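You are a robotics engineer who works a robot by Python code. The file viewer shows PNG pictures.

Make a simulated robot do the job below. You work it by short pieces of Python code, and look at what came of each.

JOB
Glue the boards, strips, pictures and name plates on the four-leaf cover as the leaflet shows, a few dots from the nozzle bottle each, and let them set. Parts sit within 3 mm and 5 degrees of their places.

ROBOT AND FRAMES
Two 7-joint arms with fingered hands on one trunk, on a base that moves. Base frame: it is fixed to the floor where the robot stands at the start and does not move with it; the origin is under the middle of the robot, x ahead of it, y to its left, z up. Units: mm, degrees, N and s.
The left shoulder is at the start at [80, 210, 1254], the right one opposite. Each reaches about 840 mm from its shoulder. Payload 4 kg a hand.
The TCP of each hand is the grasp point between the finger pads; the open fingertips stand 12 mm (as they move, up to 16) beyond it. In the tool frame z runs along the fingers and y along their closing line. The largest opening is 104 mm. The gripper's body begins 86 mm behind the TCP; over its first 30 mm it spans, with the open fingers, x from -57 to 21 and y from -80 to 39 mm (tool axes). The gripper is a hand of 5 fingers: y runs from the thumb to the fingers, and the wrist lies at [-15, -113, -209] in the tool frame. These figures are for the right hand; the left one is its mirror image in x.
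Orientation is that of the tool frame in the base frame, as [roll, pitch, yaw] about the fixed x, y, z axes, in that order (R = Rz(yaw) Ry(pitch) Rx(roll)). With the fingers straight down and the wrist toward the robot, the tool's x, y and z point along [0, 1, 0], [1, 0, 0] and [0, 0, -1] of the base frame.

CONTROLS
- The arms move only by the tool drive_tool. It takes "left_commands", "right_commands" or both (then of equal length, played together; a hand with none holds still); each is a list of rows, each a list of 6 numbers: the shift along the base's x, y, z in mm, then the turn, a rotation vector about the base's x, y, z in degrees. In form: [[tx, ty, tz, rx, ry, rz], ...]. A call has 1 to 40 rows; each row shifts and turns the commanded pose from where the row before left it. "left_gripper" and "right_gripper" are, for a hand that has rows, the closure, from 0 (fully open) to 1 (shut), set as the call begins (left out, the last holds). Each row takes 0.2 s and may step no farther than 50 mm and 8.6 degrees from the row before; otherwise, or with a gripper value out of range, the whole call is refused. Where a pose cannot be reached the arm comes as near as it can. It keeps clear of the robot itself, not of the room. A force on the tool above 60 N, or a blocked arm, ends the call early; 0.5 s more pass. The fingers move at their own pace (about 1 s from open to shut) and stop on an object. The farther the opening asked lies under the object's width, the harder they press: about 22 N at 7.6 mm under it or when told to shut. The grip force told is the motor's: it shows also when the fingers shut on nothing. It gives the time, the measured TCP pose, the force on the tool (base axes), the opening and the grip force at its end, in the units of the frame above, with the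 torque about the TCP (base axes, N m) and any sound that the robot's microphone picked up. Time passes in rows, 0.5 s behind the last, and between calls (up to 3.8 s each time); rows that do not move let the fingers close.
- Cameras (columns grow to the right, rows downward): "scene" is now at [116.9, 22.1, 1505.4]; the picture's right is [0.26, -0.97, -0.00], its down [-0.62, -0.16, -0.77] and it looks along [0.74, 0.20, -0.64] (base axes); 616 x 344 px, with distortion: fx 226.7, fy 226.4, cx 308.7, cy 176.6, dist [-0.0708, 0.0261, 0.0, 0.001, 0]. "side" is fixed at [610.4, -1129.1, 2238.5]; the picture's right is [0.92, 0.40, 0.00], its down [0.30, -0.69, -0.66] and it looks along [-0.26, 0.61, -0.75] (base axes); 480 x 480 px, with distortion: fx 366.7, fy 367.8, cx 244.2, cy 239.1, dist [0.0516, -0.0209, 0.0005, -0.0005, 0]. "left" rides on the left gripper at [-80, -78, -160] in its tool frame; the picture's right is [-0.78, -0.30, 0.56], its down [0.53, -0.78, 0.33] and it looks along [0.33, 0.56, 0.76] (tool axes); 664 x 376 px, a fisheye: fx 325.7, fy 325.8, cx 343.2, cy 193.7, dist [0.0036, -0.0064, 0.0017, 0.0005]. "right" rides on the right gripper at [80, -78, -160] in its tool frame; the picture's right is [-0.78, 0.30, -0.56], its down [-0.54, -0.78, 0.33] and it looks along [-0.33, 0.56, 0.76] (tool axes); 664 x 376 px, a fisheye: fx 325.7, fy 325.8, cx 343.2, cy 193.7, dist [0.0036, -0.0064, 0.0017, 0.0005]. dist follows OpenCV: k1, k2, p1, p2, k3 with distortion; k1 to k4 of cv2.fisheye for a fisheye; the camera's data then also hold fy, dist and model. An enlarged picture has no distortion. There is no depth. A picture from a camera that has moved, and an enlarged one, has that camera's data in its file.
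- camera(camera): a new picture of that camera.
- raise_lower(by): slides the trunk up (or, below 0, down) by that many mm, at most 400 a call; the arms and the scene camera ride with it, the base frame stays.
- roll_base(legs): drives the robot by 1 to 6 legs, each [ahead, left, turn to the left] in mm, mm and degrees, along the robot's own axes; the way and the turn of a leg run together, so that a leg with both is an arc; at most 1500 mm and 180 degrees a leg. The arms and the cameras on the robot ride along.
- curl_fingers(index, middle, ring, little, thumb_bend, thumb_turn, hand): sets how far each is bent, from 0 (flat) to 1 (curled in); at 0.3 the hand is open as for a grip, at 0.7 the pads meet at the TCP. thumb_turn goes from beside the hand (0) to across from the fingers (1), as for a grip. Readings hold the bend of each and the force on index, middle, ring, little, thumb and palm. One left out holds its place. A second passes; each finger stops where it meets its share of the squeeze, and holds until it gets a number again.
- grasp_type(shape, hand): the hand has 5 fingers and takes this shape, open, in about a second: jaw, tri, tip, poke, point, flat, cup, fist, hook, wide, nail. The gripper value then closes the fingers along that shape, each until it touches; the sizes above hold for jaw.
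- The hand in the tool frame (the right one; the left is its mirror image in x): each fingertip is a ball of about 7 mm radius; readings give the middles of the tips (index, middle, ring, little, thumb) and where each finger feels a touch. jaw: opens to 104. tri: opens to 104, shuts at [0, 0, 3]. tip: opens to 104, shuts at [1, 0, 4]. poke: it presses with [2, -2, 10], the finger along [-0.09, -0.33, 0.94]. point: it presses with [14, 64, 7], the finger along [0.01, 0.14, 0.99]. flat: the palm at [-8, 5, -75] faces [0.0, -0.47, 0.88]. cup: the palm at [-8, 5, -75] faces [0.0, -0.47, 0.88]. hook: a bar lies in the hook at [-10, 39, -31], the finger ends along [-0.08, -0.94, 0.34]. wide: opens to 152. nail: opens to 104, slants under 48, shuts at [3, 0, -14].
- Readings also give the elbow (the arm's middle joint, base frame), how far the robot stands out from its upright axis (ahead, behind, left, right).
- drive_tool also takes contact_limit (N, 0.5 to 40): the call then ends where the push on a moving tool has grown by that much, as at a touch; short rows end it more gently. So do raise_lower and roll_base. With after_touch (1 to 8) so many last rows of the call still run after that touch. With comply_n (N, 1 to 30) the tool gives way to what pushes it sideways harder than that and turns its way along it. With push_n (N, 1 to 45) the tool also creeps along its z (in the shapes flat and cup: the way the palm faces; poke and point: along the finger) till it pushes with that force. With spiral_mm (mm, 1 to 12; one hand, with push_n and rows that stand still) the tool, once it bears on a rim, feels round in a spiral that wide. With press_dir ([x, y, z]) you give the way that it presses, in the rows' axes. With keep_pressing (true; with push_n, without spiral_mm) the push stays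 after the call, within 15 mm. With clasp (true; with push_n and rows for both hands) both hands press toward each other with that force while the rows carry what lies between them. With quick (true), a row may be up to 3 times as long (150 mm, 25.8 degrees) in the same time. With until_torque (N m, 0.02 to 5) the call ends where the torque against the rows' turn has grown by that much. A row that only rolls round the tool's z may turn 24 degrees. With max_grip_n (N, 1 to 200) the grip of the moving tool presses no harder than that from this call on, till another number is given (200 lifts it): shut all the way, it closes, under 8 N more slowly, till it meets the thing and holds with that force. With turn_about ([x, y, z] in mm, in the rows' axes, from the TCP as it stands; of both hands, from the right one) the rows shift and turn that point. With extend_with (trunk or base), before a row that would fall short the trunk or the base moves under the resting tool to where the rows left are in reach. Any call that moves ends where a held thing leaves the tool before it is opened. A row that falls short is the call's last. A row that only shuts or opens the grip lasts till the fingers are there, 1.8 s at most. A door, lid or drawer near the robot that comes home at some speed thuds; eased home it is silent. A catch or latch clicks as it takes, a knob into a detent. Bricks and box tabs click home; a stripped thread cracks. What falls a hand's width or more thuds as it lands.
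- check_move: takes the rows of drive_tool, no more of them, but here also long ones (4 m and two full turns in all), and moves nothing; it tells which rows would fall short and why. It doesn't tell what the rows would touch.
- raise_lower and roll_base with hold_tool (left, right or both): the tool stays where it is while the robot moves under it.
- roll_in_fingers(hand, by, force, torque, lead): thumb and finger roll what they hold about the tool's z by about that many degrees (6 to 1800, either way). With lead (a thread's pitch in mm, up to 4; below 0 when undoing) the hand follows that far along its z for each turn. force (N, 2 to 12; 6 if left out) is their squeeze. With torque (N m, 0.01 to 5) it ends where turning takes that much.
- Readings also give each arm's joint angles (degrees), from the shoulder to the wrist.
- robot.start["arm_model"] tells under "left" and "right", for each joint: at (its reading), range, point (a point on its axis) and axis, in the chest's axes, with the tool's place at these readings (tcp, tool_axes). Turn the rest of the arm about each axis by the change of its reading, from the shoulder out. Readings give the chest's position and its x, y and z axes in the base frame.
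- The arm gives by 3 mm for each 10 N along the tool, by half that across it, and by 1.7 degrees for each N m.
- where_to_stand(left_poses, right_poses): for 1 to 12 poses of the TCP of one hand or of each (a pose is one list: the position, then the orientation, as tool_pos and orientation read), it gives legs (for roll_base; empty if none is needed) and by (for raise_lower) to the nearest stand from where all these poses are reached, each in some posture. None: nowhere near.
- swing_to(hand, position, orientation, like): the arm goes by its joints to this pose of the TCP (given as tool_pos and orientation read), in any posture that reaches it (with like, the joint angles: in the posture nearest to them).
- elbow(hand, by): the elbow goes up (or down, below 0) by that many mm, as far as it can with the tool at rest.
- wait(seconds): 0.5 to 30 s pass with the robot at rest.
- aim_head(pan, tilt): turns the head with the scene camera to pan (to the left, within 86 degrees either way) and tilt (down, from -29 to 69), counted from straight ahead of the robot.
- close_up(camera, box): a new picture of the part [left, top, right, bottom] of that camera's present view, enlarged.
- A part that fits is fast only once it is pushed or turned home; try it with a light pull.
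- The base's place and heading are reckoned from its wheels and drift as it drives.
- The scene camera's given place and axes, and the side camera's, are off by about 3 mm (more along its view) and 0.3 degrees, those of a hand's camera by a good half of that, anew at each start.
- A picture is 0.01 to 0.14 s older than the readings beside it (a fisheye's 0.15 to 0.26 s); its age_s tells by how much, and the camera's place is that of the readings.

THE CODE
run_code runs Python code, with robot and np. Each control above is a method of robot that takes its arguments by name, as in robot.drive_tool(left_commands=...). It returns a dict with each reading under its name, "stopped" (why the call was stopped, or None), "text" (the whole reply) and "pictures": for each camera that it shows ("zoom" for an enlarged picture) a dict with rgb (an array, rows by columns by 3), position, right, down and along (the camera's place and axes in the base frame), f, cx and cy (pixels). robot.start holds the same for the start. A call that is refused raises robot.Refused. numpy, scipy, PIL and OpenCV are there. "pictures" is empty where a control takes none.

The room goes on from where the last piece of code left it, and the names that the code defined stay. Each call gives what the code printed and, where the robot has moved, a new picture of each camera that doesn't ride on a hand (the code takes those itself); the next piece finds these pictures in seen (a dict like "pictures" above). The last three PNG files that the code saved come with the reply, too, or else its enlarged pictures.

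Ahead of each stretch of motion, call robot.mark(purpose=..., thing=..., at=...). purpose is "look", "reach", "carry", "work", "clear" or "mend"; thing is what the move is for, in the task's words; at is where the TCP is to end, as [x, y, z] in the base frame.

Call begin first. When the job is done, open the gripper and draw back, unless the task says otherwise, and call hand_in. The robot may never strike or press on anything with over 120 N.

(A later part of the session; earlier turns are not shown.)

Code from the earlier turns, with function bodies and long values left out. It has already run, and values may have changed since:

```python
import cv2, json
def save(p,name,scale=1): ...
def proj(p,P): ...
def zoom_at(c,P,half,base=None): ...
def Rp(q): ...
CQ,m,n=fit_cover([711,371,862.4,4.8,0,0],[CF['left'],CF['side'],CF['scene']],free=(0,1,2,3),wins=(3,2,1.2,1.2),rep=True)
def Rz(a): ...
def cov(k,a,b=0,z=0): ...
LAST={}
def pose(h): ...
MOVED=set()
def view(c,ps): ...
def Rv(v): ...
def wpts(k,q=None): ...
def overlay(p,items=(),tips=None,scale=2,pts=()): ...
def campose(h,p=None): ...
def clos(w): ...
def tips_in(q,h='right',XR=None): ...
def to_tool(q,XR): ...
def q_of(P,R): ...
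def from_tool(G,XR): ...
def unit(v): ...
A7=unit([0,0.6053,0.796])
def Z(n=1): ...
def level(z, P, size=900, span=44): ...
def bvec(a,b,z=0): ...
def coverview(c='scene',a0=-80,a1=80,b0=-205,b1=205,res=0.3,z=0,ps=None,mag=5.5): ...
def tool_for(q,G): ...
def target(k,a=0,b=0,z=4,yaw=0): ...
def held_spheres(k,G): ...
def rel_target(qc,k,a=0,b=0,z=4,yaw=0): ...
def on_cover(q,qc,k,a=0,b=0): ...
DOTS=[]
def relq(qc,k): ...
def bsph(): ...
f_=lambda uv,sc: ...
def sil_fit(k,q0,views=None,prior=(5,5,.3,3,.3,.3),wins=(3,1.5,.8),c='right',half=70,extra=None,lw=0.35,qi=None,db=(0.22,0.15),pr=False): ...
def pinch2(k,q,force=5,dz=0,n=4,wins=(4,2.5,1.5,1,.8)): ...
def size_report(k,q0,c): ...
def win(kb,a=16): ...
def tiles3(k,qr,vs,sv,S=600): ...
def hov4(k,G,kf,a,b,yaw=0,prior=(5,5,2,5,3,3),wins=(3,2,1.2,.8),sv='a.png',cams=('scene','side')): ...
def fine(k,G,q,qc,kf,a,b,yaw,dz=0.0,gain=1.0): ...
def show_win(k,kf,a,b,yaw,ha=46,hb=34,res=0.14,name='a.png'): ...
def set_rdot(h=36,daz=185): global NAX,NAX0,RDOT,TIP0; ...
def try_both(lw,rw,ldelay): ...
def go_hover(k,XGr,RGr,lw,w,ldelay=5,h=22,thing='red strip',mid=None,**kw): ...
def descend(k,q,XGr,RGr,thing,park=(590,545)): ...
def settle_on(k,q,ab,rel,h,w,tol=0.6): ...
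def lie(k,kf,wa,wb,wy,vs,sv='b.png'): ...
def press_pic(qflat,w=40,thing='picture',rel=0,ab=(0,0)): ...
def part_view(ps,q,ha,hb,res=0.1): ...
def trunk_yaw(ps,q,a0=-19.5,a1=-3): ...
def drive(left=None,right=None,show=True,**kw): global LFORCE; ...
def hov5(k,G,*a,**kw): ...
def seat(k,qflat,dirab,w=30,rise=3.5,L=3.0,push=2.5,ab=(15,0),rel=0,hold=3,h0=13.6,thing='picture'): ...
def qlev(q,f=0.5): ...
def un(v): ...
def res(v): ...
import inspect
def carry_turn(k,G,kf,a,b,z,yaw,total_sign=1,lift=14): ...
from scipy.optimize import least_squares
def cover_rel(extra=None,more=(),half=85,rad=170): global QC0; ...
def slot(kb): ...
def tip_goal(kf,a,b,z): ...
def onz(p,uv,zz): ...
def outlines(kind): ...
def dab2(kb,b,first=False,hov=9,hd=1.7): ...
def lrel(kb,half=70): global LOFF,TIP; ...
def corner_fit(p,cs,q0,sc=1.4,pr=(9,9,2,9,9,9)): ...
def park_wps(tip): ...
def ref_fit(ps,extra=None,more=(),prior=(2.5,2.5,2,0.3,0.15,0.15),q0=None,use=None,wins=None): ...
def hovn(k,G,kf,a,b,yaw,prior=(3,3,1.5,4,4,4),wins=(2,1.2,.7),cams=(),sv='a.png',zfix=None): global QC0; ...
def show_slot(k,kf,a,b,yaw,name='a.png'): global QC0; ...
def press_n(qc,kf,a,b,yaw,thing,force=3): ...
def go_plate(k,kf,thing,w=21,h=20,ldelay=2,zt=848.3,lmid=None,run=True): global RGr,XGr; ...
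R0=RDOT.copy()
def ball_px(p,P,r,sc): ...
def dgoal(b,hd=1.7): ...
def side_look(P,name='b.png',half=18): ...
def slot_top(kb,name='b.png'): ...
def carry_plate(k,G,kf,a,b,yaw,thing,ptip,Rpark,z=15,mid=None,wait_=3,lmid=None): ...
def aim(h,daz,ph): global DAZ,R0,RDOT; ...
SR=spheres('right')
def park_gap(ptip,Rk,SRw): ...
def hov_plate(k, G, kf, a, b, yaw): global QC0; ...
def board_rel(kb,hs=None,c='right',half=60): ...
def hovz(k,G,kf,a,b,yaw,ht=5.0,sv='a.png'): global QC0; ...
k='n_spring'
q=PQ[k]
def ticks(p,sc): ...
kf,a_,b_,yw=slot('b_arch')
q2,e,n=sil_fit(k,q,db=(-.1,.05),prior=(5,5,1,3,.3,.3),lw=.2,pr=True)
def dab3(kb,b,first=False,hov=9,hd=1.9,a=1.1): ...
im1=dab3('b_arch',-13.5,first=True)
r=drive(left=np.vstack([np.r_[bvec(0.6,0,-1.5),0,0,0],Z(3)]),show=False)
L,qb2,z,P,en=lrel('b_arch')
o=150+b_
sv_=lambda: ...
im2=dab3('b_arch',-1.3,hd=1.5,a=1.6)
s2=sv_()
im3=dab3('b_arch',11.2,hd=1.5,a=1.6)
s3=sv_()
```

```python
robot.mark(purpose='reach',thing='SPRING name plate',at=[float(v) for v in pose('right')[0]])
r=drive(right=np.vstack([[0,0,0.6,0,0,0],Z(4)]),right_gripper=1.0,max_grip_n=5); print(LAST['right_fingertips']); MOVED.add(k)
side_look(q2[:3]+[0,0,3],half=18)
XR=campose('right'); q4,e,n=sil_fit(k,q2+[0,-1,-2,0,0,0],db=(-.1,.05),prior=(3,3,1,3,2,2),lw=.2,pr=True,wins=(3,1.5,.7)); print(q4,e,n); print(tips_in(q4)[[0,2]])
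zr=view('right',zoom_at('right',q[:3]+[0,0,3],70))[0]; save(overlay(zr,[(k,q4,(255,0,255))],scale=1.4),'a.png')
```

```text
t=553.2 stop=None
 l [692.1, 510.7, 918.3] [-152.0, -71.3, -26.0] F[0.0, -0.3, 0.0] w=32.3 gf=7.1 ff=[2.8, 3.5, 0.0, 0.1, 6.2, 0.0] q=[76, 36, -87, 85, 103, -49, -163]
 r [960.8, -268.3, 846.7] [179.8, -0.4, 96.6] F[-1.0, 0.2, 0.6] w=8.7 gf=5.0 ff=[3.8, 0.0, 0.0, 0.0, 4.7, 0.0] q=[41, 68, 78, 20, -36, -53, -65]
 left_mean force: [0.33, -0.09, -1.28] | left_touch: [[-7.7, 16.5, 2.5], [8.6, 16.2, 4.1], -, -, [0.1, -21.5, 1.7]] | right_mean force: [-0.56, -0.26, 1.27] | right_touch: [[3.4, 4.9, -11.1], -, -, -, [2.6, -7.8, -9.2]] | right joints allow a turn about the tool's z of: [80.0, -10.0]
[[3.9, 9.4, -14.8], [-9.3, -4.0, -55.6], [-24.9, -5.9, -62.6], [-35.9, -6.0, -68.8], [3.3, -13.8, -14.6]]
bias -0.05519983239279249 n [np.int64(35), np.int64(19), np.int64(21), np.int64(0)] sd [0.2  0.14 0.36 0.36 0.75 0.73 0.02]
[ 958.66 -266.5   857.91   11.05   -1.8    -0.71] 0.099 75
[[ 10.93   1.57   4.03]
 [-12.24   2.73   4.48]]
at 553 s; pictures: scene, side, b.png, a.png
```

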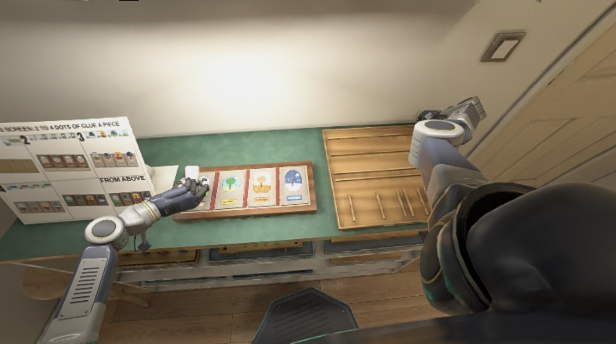

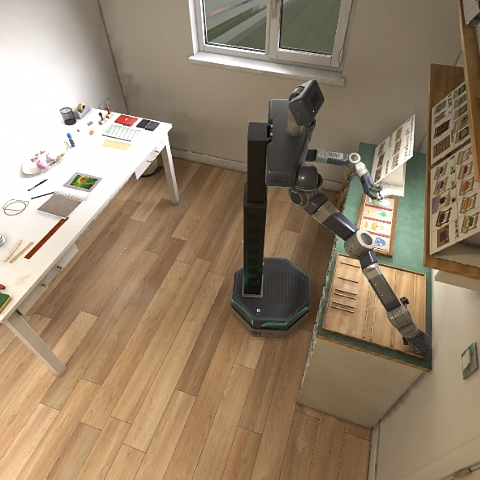

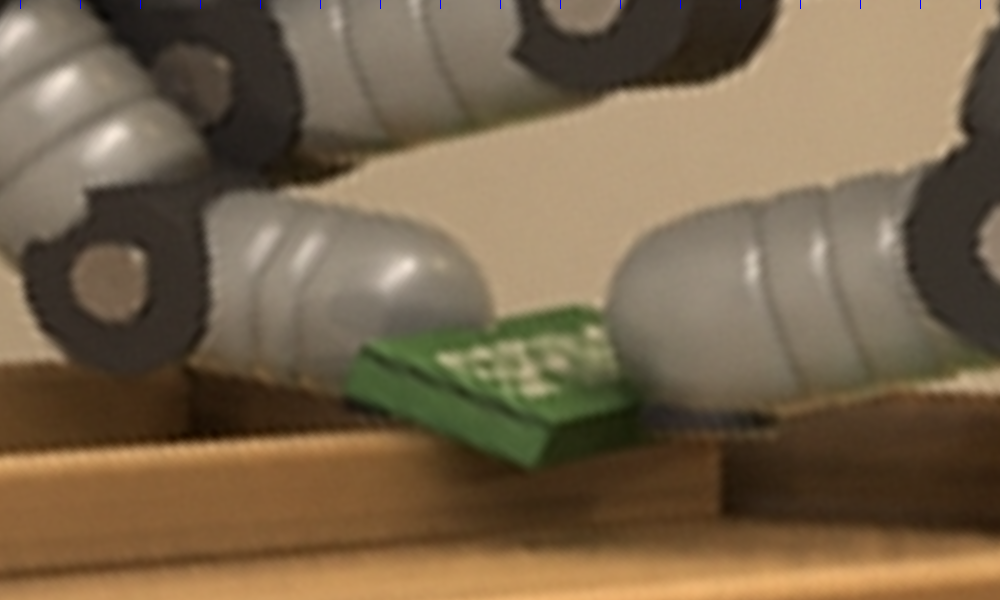

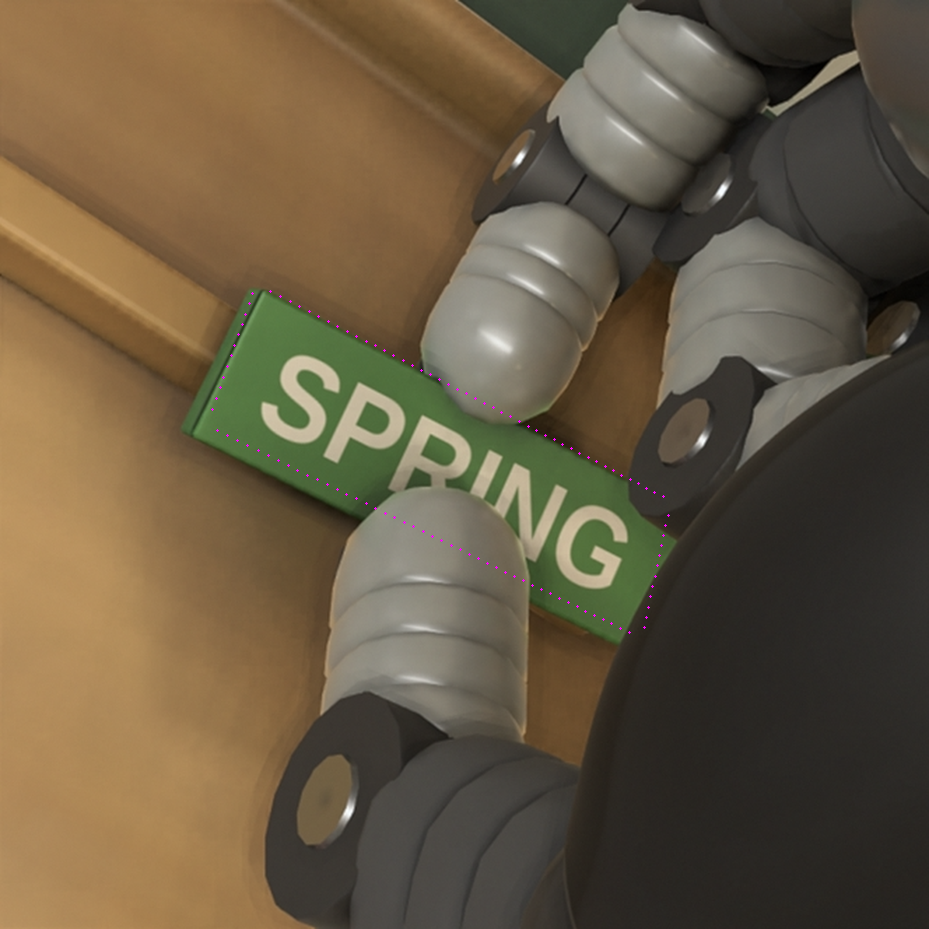

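```python
robot.mark(purpose='carry',thing='SPRING name plate',at=[float(v) for v in cov(kf,a_,b_,0)])
r=drive(right=np.array([[0,0,1.5,0,0,0],[0,0,2,0,0,0],[0,0,2.5,0,0,0],[0,0,0,0,0,0],[0,0,0,0,0,0]])); print(LAST['right_fingertips'])
side_look(q2[:3]+[0,0,6],half=18)
XR=campose('right'); zr=view('right',zoom_at('right',q[:3]+[0,0,8],70))[0]; save(zr['rgb'],'a.png',1.4)
```

```text
t=554.3 stop=None
 l [692.3, 510.7, 918.3] [-152.0, -71.3, -26.0] F[-0.1, 0.9, -0.2] w=32.3 gf=7.2 ff=[2.8, 3.5, 0.0, 0.1, 6.2, 0.0] q=[76, 36, -87, 85, 103, -49, -163]
 r [961.2, -269.2, 852.3] [179.9, -0.3, 96.8] F[0.2, -0.9, 0.1] w=8.3 gf=4.4 ff=[3.8, 0.1, 0.1, 0.0, 3.8, 0.1] q=[41, 69, 78, 21, -36, -54, -65]
 left_mean force: [0.03, -0.15, -1.07] | left_touch: [[-8.4, 16.6, 2.5], [8.0, 16.4, 4.0], -, -, [-1.0, -22.7, 1.8]] | right_mean force: [0.06, -0.22, -0.22] | right_touch: [[3.0, 5.2, -12.4], -, -, -, [2.7, -7.4, -7.6]] | right joints allow a turn about the tool's z of: [80.0, -10.0]
[[3.9, 9.4, -14.8], [-9.2, -3.8, -56.7], [-25.0, -5.2, -62.8], [-35.9, -6.0, -68.8], [3.3, -13.8, -14.6]]
at 554 s; pictures: scene, side, b.png, a.png
```

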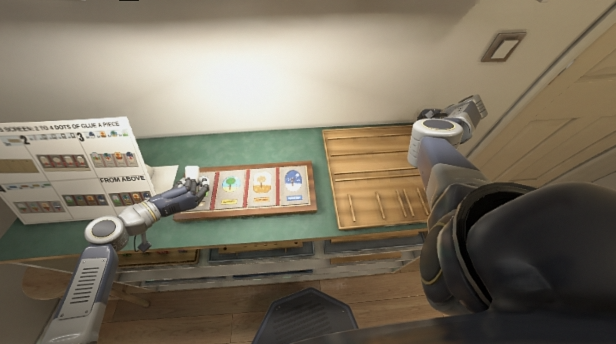

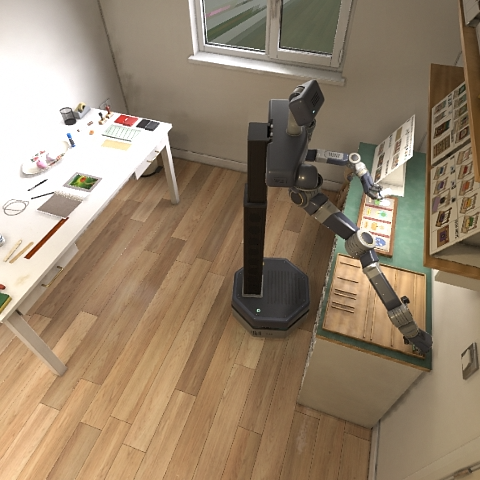

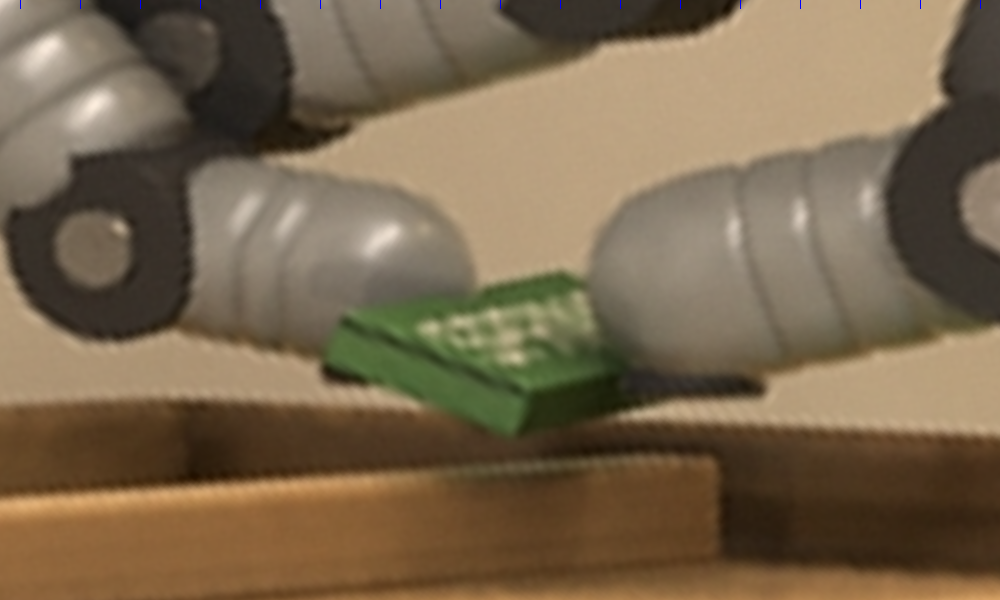

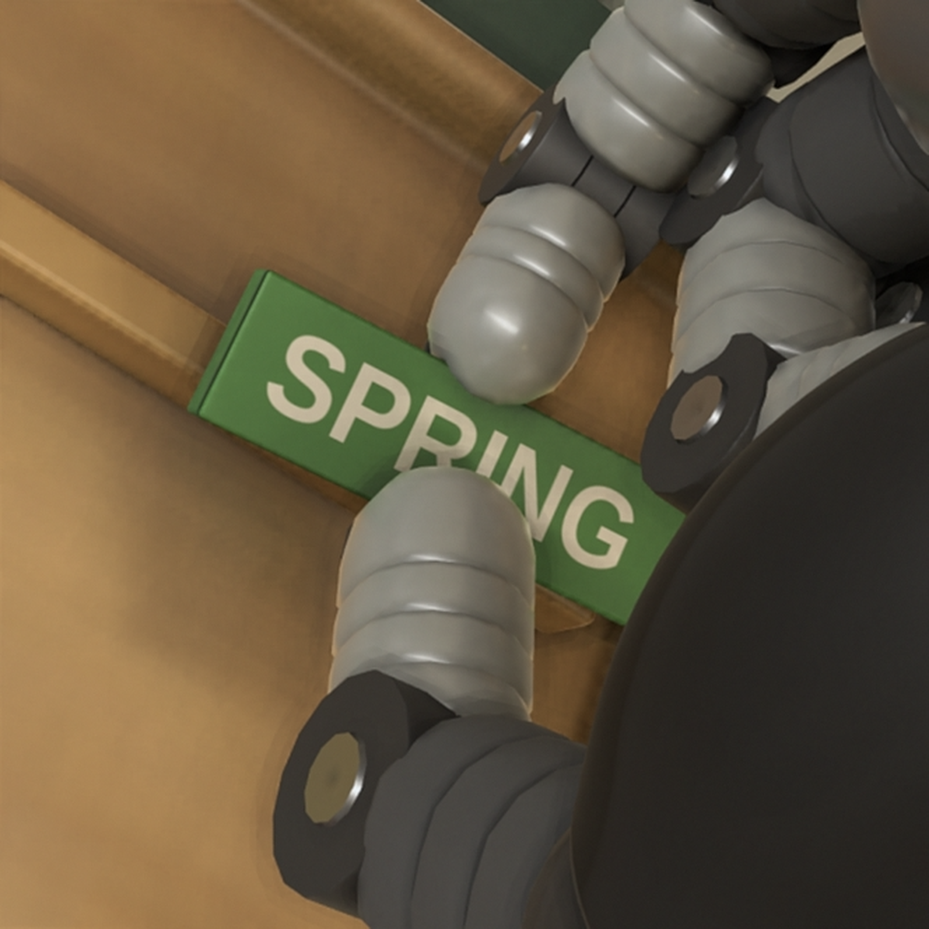

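```python
X,R=XR; tp=np.array(LAST['right_fingertips'])[[0,4]]@R.T+X; q0=np.r_[tp.mean(0)-[0.8,1.5,4.5],7,-24.5,0]
cs=[((1,1,0),(269,271)),((-1,1,0),(199,414)),((-1,1,-1),(187,409)),((1,1,-1),(254,270))]
q1,rs=corner_fit(zr,cs,q0,pr=(9,9,.5,3,1,2)); print(q1,rs)
q5,e,n=sil_fit(k,q0,views=[[zr]],db=(-.1,.05),prior=(5,5,.3,6,1.5,3),lw=.2,pr=True,wins=(2,1.2,.7),qi=q1); print(q5,e,n,tips_in(q5)[[0,2]])
save(overlay(zr,[(k,q5,(255,0,255))],scale=1.4),'b.png')
Gt=to_tool(q5,XR); Gl=to_tool(np.r_[q5[:4],0,0],XR)
XT,RT=tool_for(target(kf,a_,b_,8,yw),Gl); SRw=SR[:,:3]@RT.T+XT; Rk=Rz(20)@R0@Rv(A7*-85); print(park_gap((495,705,1005),Rk,SRw))
assert abs(q5[3]-7)<4 and e<0.08
r=carry_plate(k,Gl,kf,a_-2,b_,yw,'SPRING name plate',(495,705,1005),Rk,z=16,wait_=0,lmid=[(np.array([560,560,965.]),Rz(8)@R0@Rv(A7*-45))]) if False else None
src_cp=inspect.getsource(carry_plate).replace("c.get('wall',(99,))[0]>10","c.get('wall',(99,))[0]>=0"); exec(src_cp)
r=carry_plate(k,Gl,kf,a_-2,b_,yw,'SPRING name plate',(495,705,1005),Rk,z=16,wait_=0,lmid=[(np.array([560,560,965.]),Rz(8)@R0@Rv(A7*-45))]); print(LAST['right_fingertips'])
q0=from_tool(Gt,campose('right')); zr=view('right',zoom_at('right',q0[:3],62))[0]; save(overlay(zr,[(k,q0,(255,0,255))],scale=1.6),'a.png')
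```

```text
[ 960.24 -266.77  862.19   11.86  -23.24   -2.96] [ 0.2  0.1 -0.4  1.3 -0.7  0.2  1.1 -1.7  0.2 -0.1 -0.7  1.6  1.3 -1.5]
bias -0.047700187400057756 n [np.int64(33), np.int64(21), np.int64(22), np.int64(0)] sd [0.07 0.12 0.12 0.12 0.56 1.11 0.02]
[ 959.73 -266.12  862.64   11.62  -24.3     2.04] 0.079 76 [[12.45  1.13 -0.68]
 [-8.77  2.86  8.56]]
112.41847458138301
Traceback (most recent call last):
  File "code252", line 8, in <module>
    assert abs(q5[3]-7)<4 and e<0.08
           ^^^^^^^^^^^^^^^^^^^^^^^^^
AssertionError
at 554 s; pictures: b.png
```

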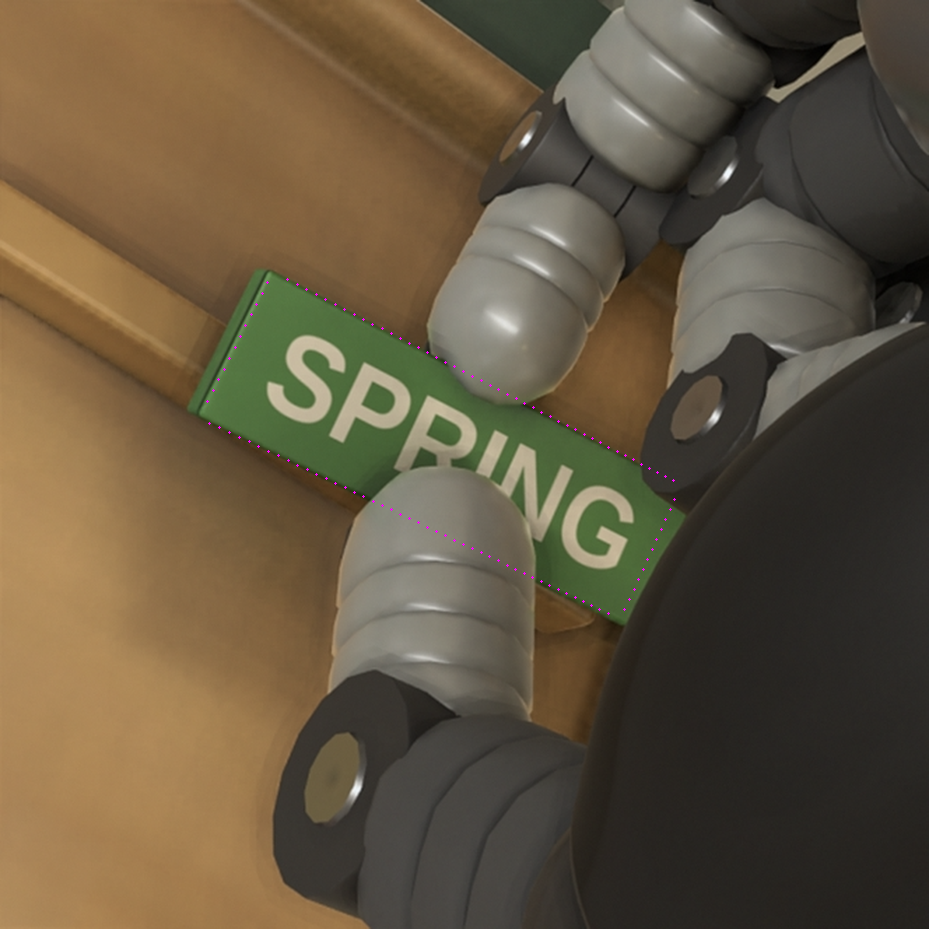

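```python
def side_look2(P,name='b.png',half=18):
    p=view('left',zoom_at('left',P,half))[0]; dn=proj(p,P-[0,0,10])[0]-proj(p,P)[0]; ang=np.degrees(np.arctan2(dn[1],dn[0]))-90; c=proj(p,P)[0]; s=12/(p['f']/np.linalg.norm(P-p['position']))
    M=cv2.getRotationMatrix2D((float(c[0]),float(c[1])),ang,s); M[:,2]+=np.array([500,300])-c; im=cv2.warpAffine(p['rgb'],M,(1000,600),flags=cv2.INTER_CUBIC); return im,lambda W:proj(p,W)@M[:,:2].T+M[:,2]
im,pl=side_look2(q2[:3]+[0,0,6])
Wc=lambda v,ab:v[:3]+Rp(v[:6])@(np.array(ab)*[6.75,23.25,4])
cl=[((1,1,0),(345,313)),((-1,1,0),(528,395)),((-1,1,-1),(513,437)),((1,1,-1),(324,357)),((1,-1,0),(565,272))]
def ld(v,a0,a1,uv): A,B=proj(zr,np.array([Wc(v,a0),Wc(v,a1)])); t=unit(B-A); w_=f_(uv,1.4)-A; return t[0]*w_[1]-t[1]*w_[0]
def res_(v):
    return np.r_[np.concatenate([proj(zr,Wc(v,ab))[0]-f_(uv,1.4) for ab,uv in cs]),[ld(v,(1,1,0),(1,-1,0),uv) for uv in((428,350),(527,405),(636,462))],[ld(v,(-1,1,0),(-1,-1,0),uv) for uv in((366,500),(540,584),(622,624))],
      np.concatenate([(pl(Wc(v,ab))[0]+v[6:]-uv)/2.5 for ab,uv in cl]),((pl(tp)+v[6:]-[[383,277],[690,277]])/8).ravel()]
so=least_squares(res_,np.r_[q5,0,0]); print(so.x,np.round(so.fun,1)); q6=so.x[:6]; print(tips_in(q6)[[0,2]])
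save(overlay(zr,[(k,q6,(255,0,255))],scale=1.4),'a.png')
for uv in pl(wpts(k,q6))+so.x[6:]: cv2.circle(im,(int(uv[0]),int(uv[1])),1,(255,0,255),-1)
save(im,'b.png')
```

```text
[ 959.48 -266.49  863.13   11.01  -22.3    -2.5    42.21    2.38] [ 1.  -0.5 -0.6  1.  -1.3  0.3  1.6 -1.9 -2.  -0.2 -0.5  1.3  0.2  0.  -0.5 -0.8  2.6 -1.9 -0.4  1.7 -0.9  1.9 -0.8 -0.7 -2.3 -1.2  2.3  0.8]
[[12.56  1.63 -0.7 ]
 [-8.98  2.4   7.9 ]]
at 554 s; pictures: a.png, b.png
```

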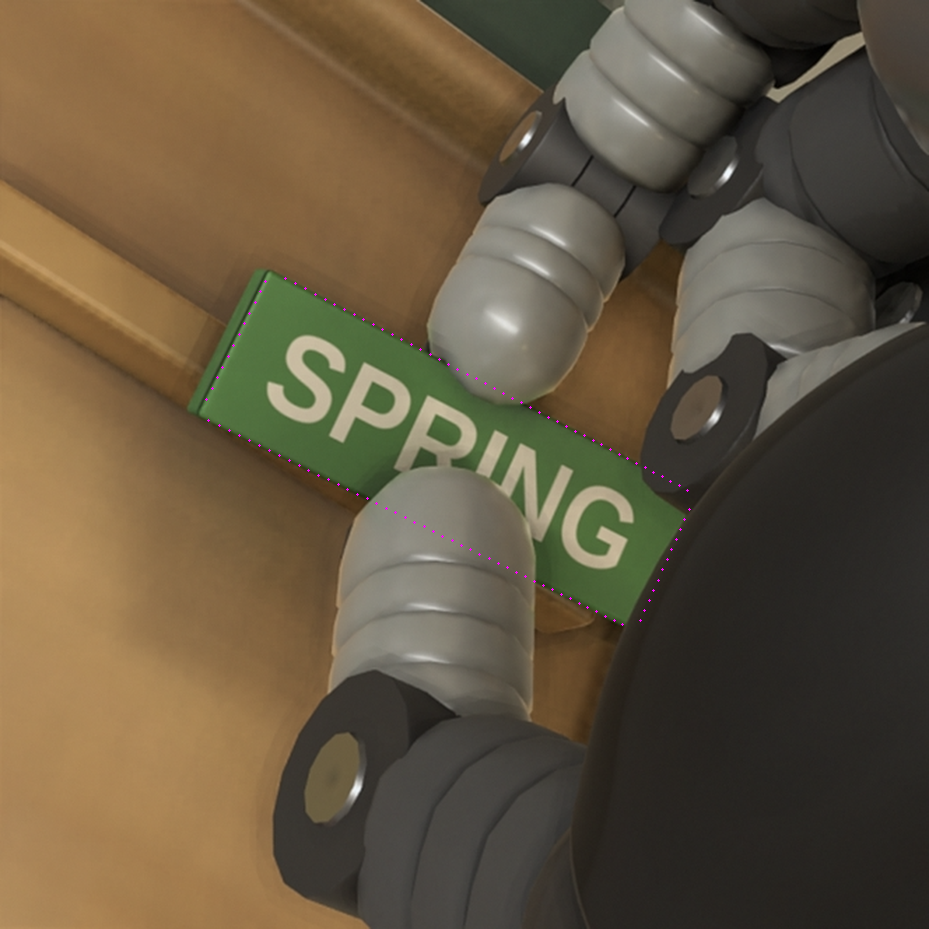

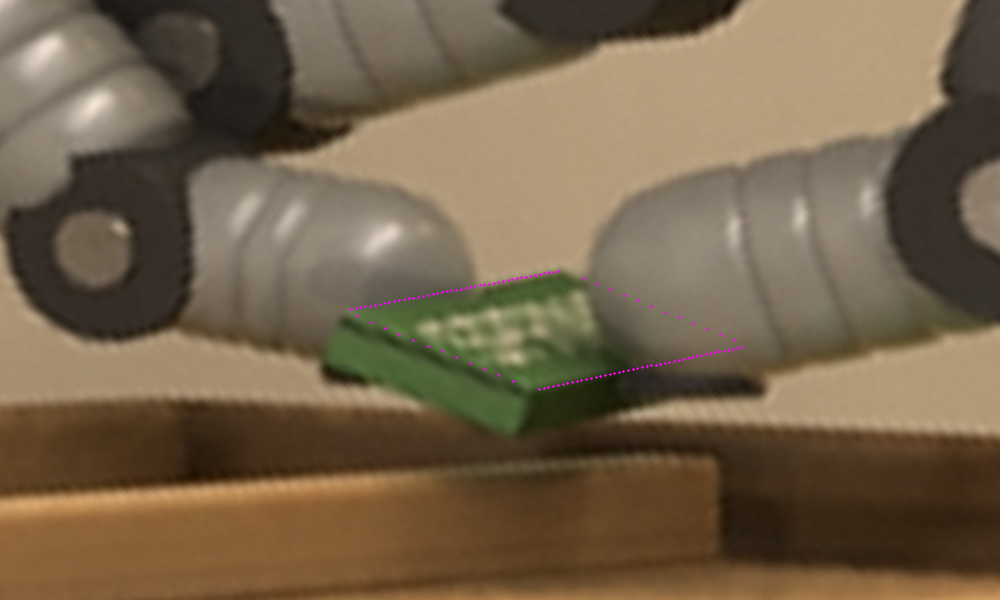

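```python
def levelq(q):
    b=Rp(q)[:,1]; a=unit(np.cross(b,[0,0,1.])); return q_of(q[:3],np.array([a,b,np.cross(a,b)]).T)
Gt=to_tool(q6,XR); Gl=to_tool(levelq(q6),XR); print(levelq(q6))
exec(inspect.getsource(carry_plate).replace("c.get('wall',(99,))[0]>10","c.get('wall',(99,))[0]>=0"))
r=carry_plate(k,Gl,kf,a_-2,b_,yw,'SPRING name plate',(495,705,1005),Rk,z=16.5,wait_=0,lmid=[(np.array([560,560,965.]),Rz(8)@R0@Rv(A7*-45))]); print(LAST['right_fingertips'])
q0=from_tool(Gt,campose('right')); zr=view('right',zoom_at('right',q0[:3],62))[0]
QC0=None; (qc,e,n),ps=board_rel('b_arch',held_spheres(k,Gt)); QC0=qc; print(relq(qc,'b_arch')-relq(CQ,'b_arch'),e,n)
save(overlay(zr,[(k,q0,(0,0,255)),('b_arch',relq(qc,'b_arch'),(255,0,255))],scale=1.6),'a.png'); print(on_cover(levelq(q0),qc,kf,a_,b_))
```

```text
[ 959.48 -266.49  863.13   10.06    0.     -2.31]
15 {}
24 {'bench': (10, 0, 1), 'cover': (-9, 24, 0), 'tray': (-7, 0, 1), 'wall': (1, 0, 4)}
t=561.2 stop=None
 l [536.9, 763.5, 1003.8] [146.5, -17.5, 68.3] F[0.1, 0.4, -1.0] w=32.3 gf=7.2 ff=[2.6, 3.1, 0.0, 0.0, 6.3, 0.0] q=[94, 60, -77, 72, 126, -64, -97]
 r [642.4, 509.3, 868.7] [-179.9, -2.5, 92.3] F[0.9, -0.4, 0.1] w=6.6 gf=5.2 ff=[4.7, 0.0, 0.1, 0.0, 4.2, 0.0] q=[-77, 71, 92, 47, -109, -51, 62]
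 left_mean force: [0.04, -0.14, -0.58] | left_touch: [[-7.9, 16.4, 3.2], [8.1, 15.8, 4.5], -, -, [-0.5, -21.8, 2.0]] | right_mean force: [-0.38, 0.07, -0.03] | right_touch: [[3.5, 4.1, -12.6], -, -, -, [5.1, -8.4, -6.9]] | left joints allow a turn about the tool's z of: [110.0, -90.0] | right joints allow a turn about the tool's z of: [30.0, -20.0]
[[4.0, 8.9, -14.1], [-9.2, -3.8, -56.7], [-24.3, -4.7, -63.9], [-36.7, -6.2, -70.1], [2.6, -12.9, -14.4]]
[ 0.38 -1.45 -0.74 -0.15  0.    0.  ] 0.03 206
(array([-3.49,  1.91, 17.  ]), array([-0.04, -0.  ,  1.14]))
at 561 s; pictures: scene, side, a.png
```

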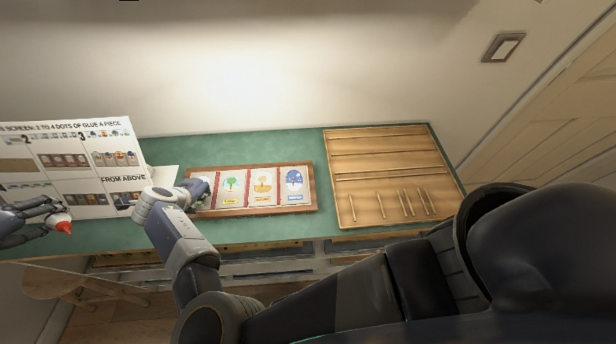

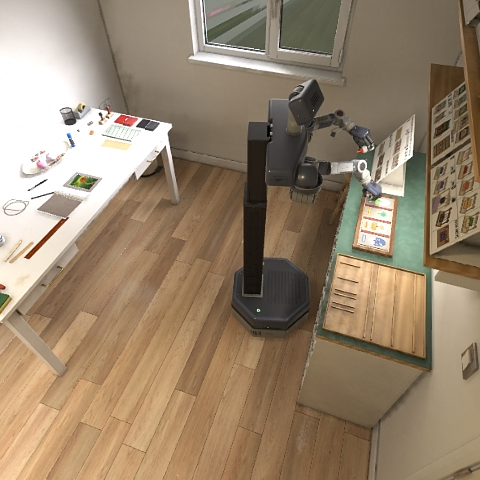

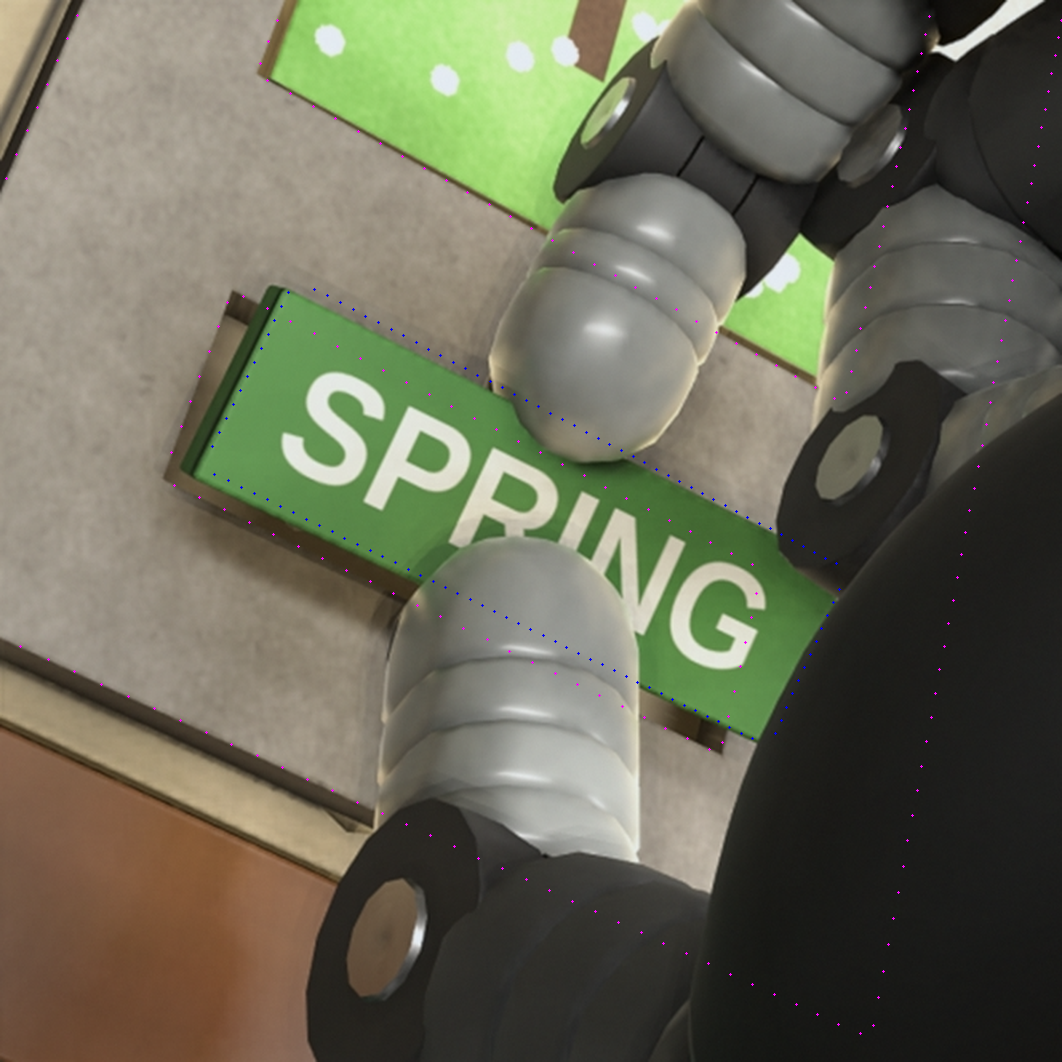

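```python
def hov_t(Gt,sv='a.png',ht=4.1):
    global QC0
    XR=campose('right'); X,R=XR; q0=from_tool(Gt,XR); (qc,e,n),ps=board_rel('b_arch',held_spheres(k,Gt)); QC0=qc; print('cover',relq(qc,'b_arch')-relq(CQ,'b_arch'),e,n)
    zr=view('right',zoom_at('right',q0[:3],62)); C=[]
    for dy in(-1.5,0,1.5,3):
        q_,e,n=sil_fit(k,q0,views=[zr],db=(-.05,.1),prior=(3,3,.4,5,1.5,2),wins=(1.2,.8,.6),lw=.15,qi=q_of(q0[:3],Rz(dy)@Rp(q0))); C.append((n*(1-5*e),q_,e,n))
    _,q,e,n=max(C,key=lambda c:c[0]); qs=rel_target(qc,kf,a_,b_,0,yw); print(' off',*on_cover(levelq(q),qc,kf,a_,b_),'pitch',q[4],e,n,'tips over board',(np.array(LAST['right_fingertips'])[[0,4]]@R.T+X-qs[:3])[:,2]-4)
    for nm,ab in(('near bottom L',(-1,1,-1)),('near bottom R',(-1,-1,-1)),('near top L',(-1,1,0)),('far bottom L',(1,1,-1)),('far bottom R',(1,-1,-1))): print('   ',nm,(Wc(q,ab)-qs[:3])@Rp(qs))
    save(overlay(zr[0],[(k,q,(0,0,255)),('b_arch',relq(qc,'b_arch'),(255,0,255))],scale=1.6),sv); return to_tool(q,XR),q,qc
Gt2,q,qc=hov_t(Gt)
save(view('side',zoom_at('side',q[:3],9))[0]['rgb'],'b.png',1.6)
```

```text
cover [ 0.38 -1.45 -0.75 -0.15  0.    0.  ] 0.03 206
 off [-3.95  2.18 17.09] [0.28 0.01 2.33] pitch -21.565229752687188 0.04 78 tips over board [16.39 16.71]
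    near bottom L [-9.34 25.39 11.01]
    near bottom R [ -8.12 -21.1   10.78]
    near top L [-10.81  25.33  14.73]
    far bottom L [ 3.21 25.69 15.97]
    far bottom R [  4.44 -20.79  15.74]
at 561 s; pictures: a.png, b.png
```

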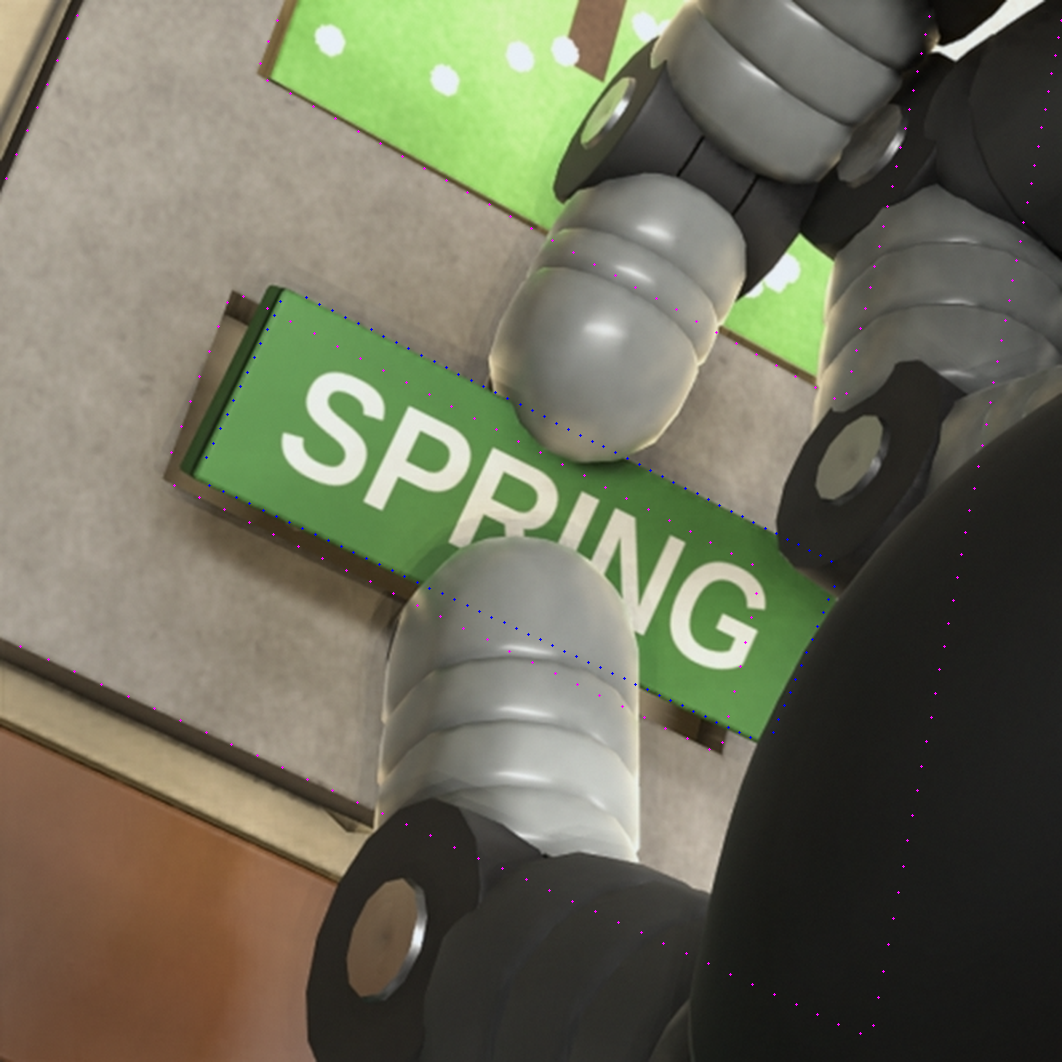

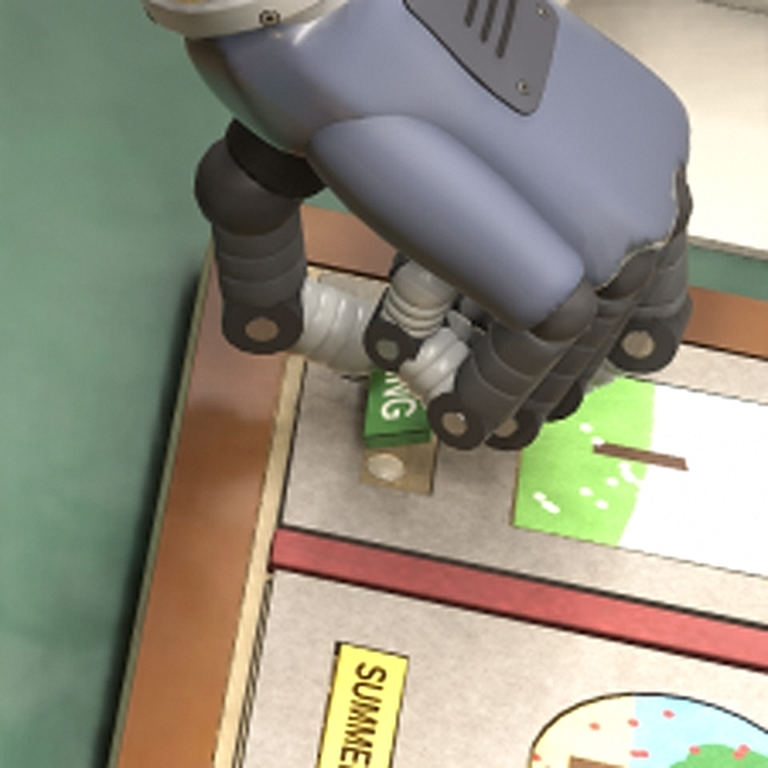

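```python
def move_t(q,da,db_,dz,dyaw=0,droll=0,n=3,limit=1.5):
    X,R=campose('right'); rr_=np.array([0,0,dyaw])+bvec(droll,0,0); d=bvec(da,db_,dz)+np.cross(np.radians(rr_),X-q[:3])
    r=drive(right=np.vstack([np.tile(np.r_[d,rr_]/n,(n,1)),Z(3)]),show=False,**({'contact_limit':limit} if limit else {})); print(r['clock'],r['stopped'],r['right_mean force'],r['right_touch'],r['right_grip_width'])
move_t(q,2.4,-2.0,-6.3,-1.8)
Gt3,q,qc=hov_t(Gt2)
```

```text
562.5 None [0.39, -0.01, -0.11] [[2.8, 5.5, -12.0], None, None, None, [0.9, -8.2, -6.9]] 5.2
cover [-0.34 -2.77 -0.35 -0.16 -0.    0.  ] 0.02 184
 off [-0.8  -0.66 10.15] [0.47 0.   0.51] pitch -21.25769228433737 0.034 75 tips over board [ 8.82 10.  ]
    near bottom L [-5.52 22.68  4.17]
    near bottom R [ -5.78 -23.82   3.79]
    near top L [-6.97 22.66  7.9 ]
    far bottom L [ 7.06 22.57  9.06]
    far bottom R [  6.8  -23.93   8.68]
at 563 s; pictures: scene, side, a.png
```

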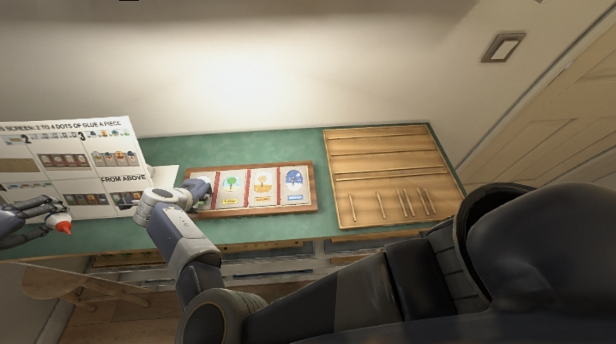

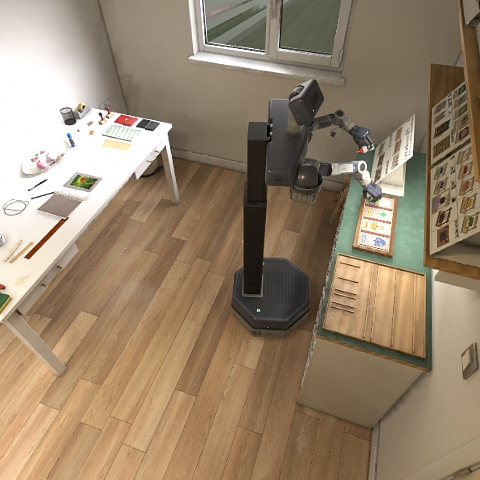

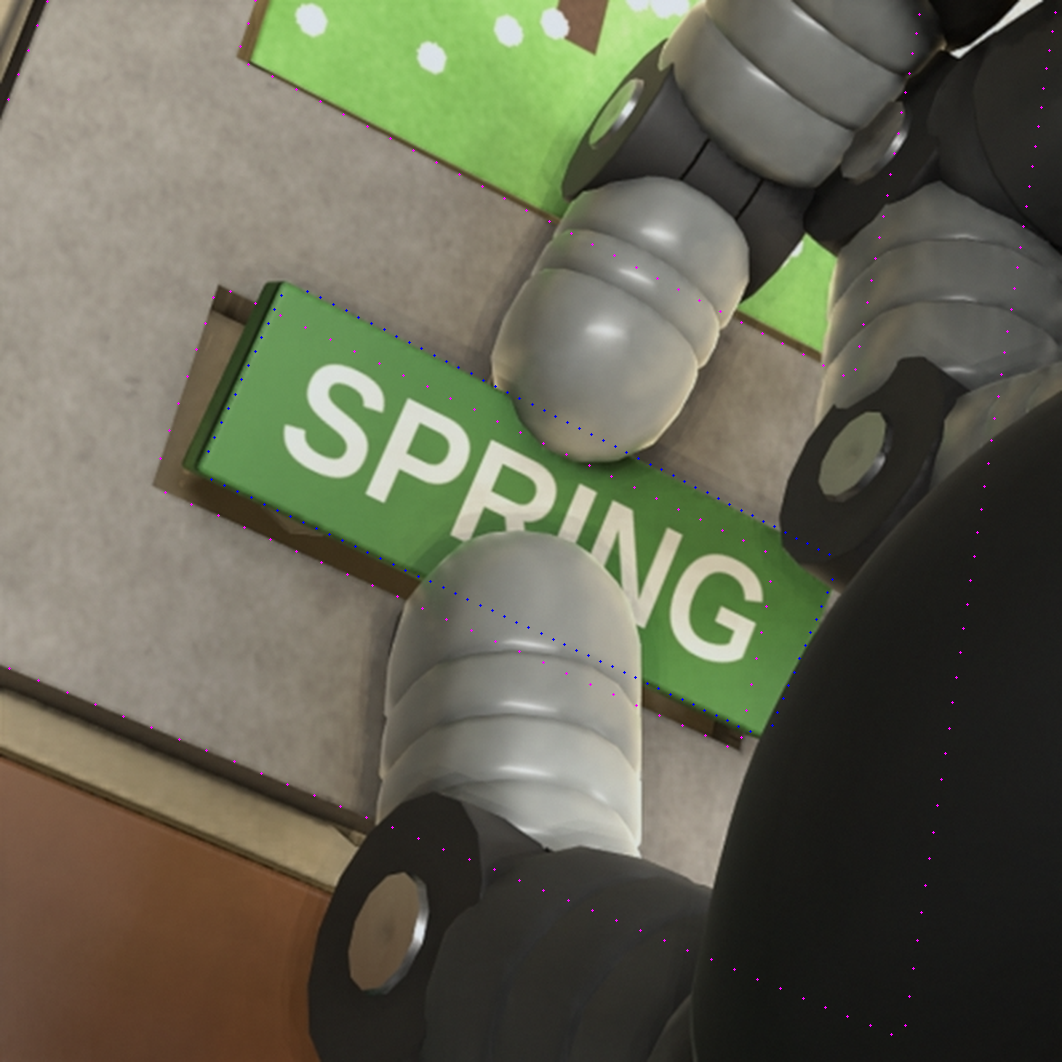

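```python
move_t(q,-0.8,0.8,-1.7,0.2,n=2,limit=None)
Gt4,q,qc=hov_t(Gt3)
```

```text
563.6 None [-0.03, 0.18, -0.1] [[3.2, 4.7, -12.3], None, None, None, [1.0, -8.0, -6.7]] 5.1
cover [-0.27 -1.32  0.47 -0.09  0.   -0.  ] 0.02 192
 off [-1.54  0.52  9.27] [0.76 0.   0.51] pitch -20.75940662057823 0.028 78 tips over board [7.88 8.95]
    near bottom L [-6.3  23.9   3.45]
    near bottom R [ -6.56 -22.6    2.83]
    near top L [-7.71 23.86  7.19]
    far bottom L [ 6.33 23.76  8.24]
    far bottom R [  6.07 -22.73   7.62]
at 564 s; pictures: scene, side, a.png
```

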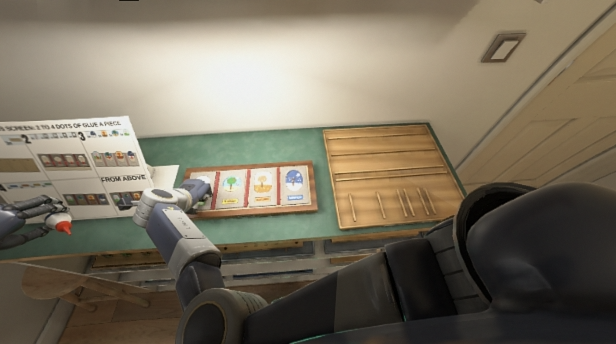

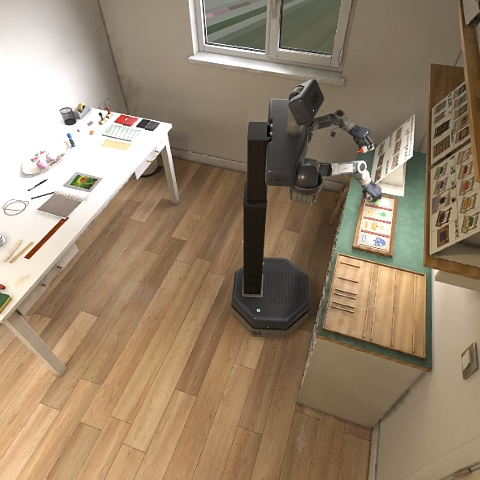

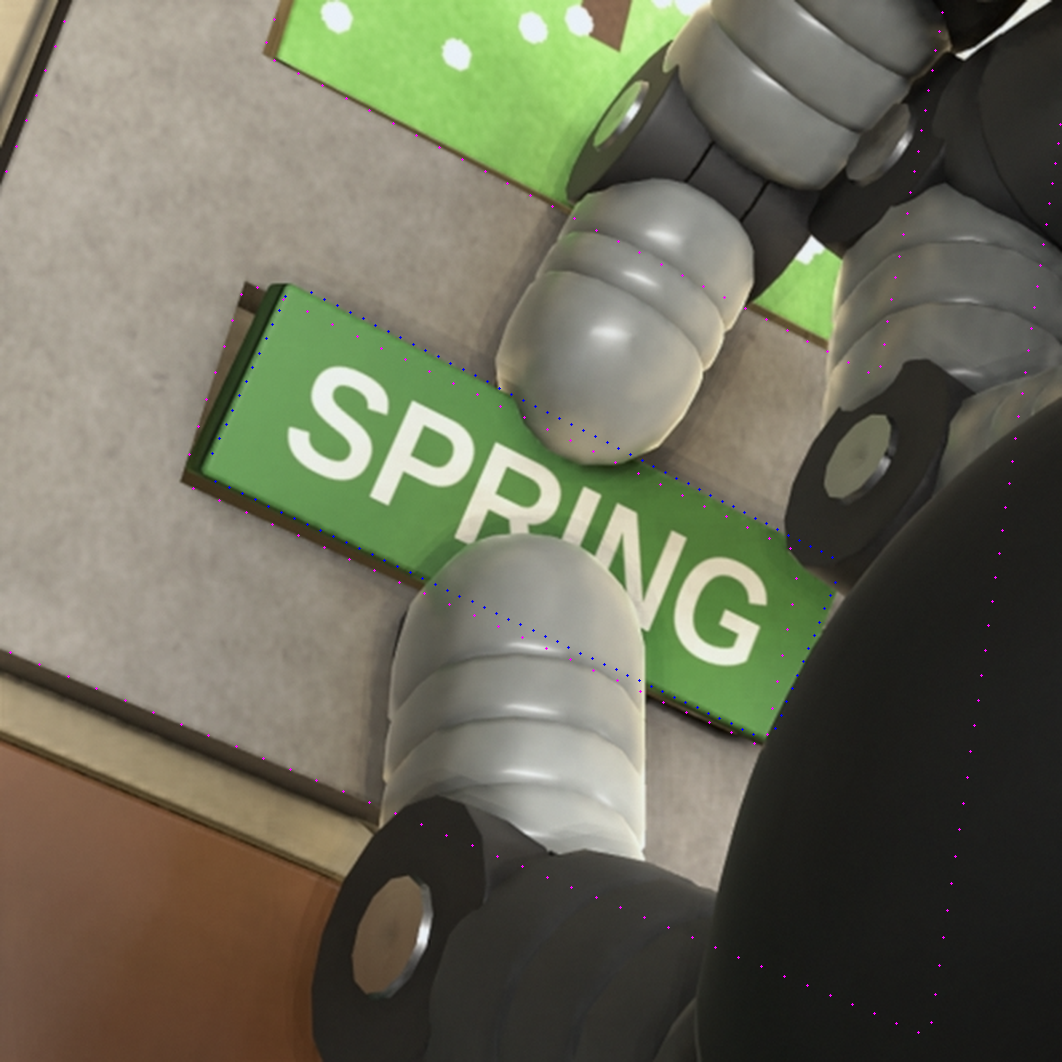

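```python
r=drive(right=Z(3),right_gripper=clos(20),show=False); print(r['clock'],r['right_grip_width'],r['right_mean force'],r['right_finger forces']); qc=show_slot(k,kf,a_,b_,yw)
```

```text
565.5 20.9 [-0.16, -0.1, 0.24] [0.0, 0.1, 0.0, 0.1, 0.1, 0.1]
at 566 s; pictures: scene, side, a.png
```

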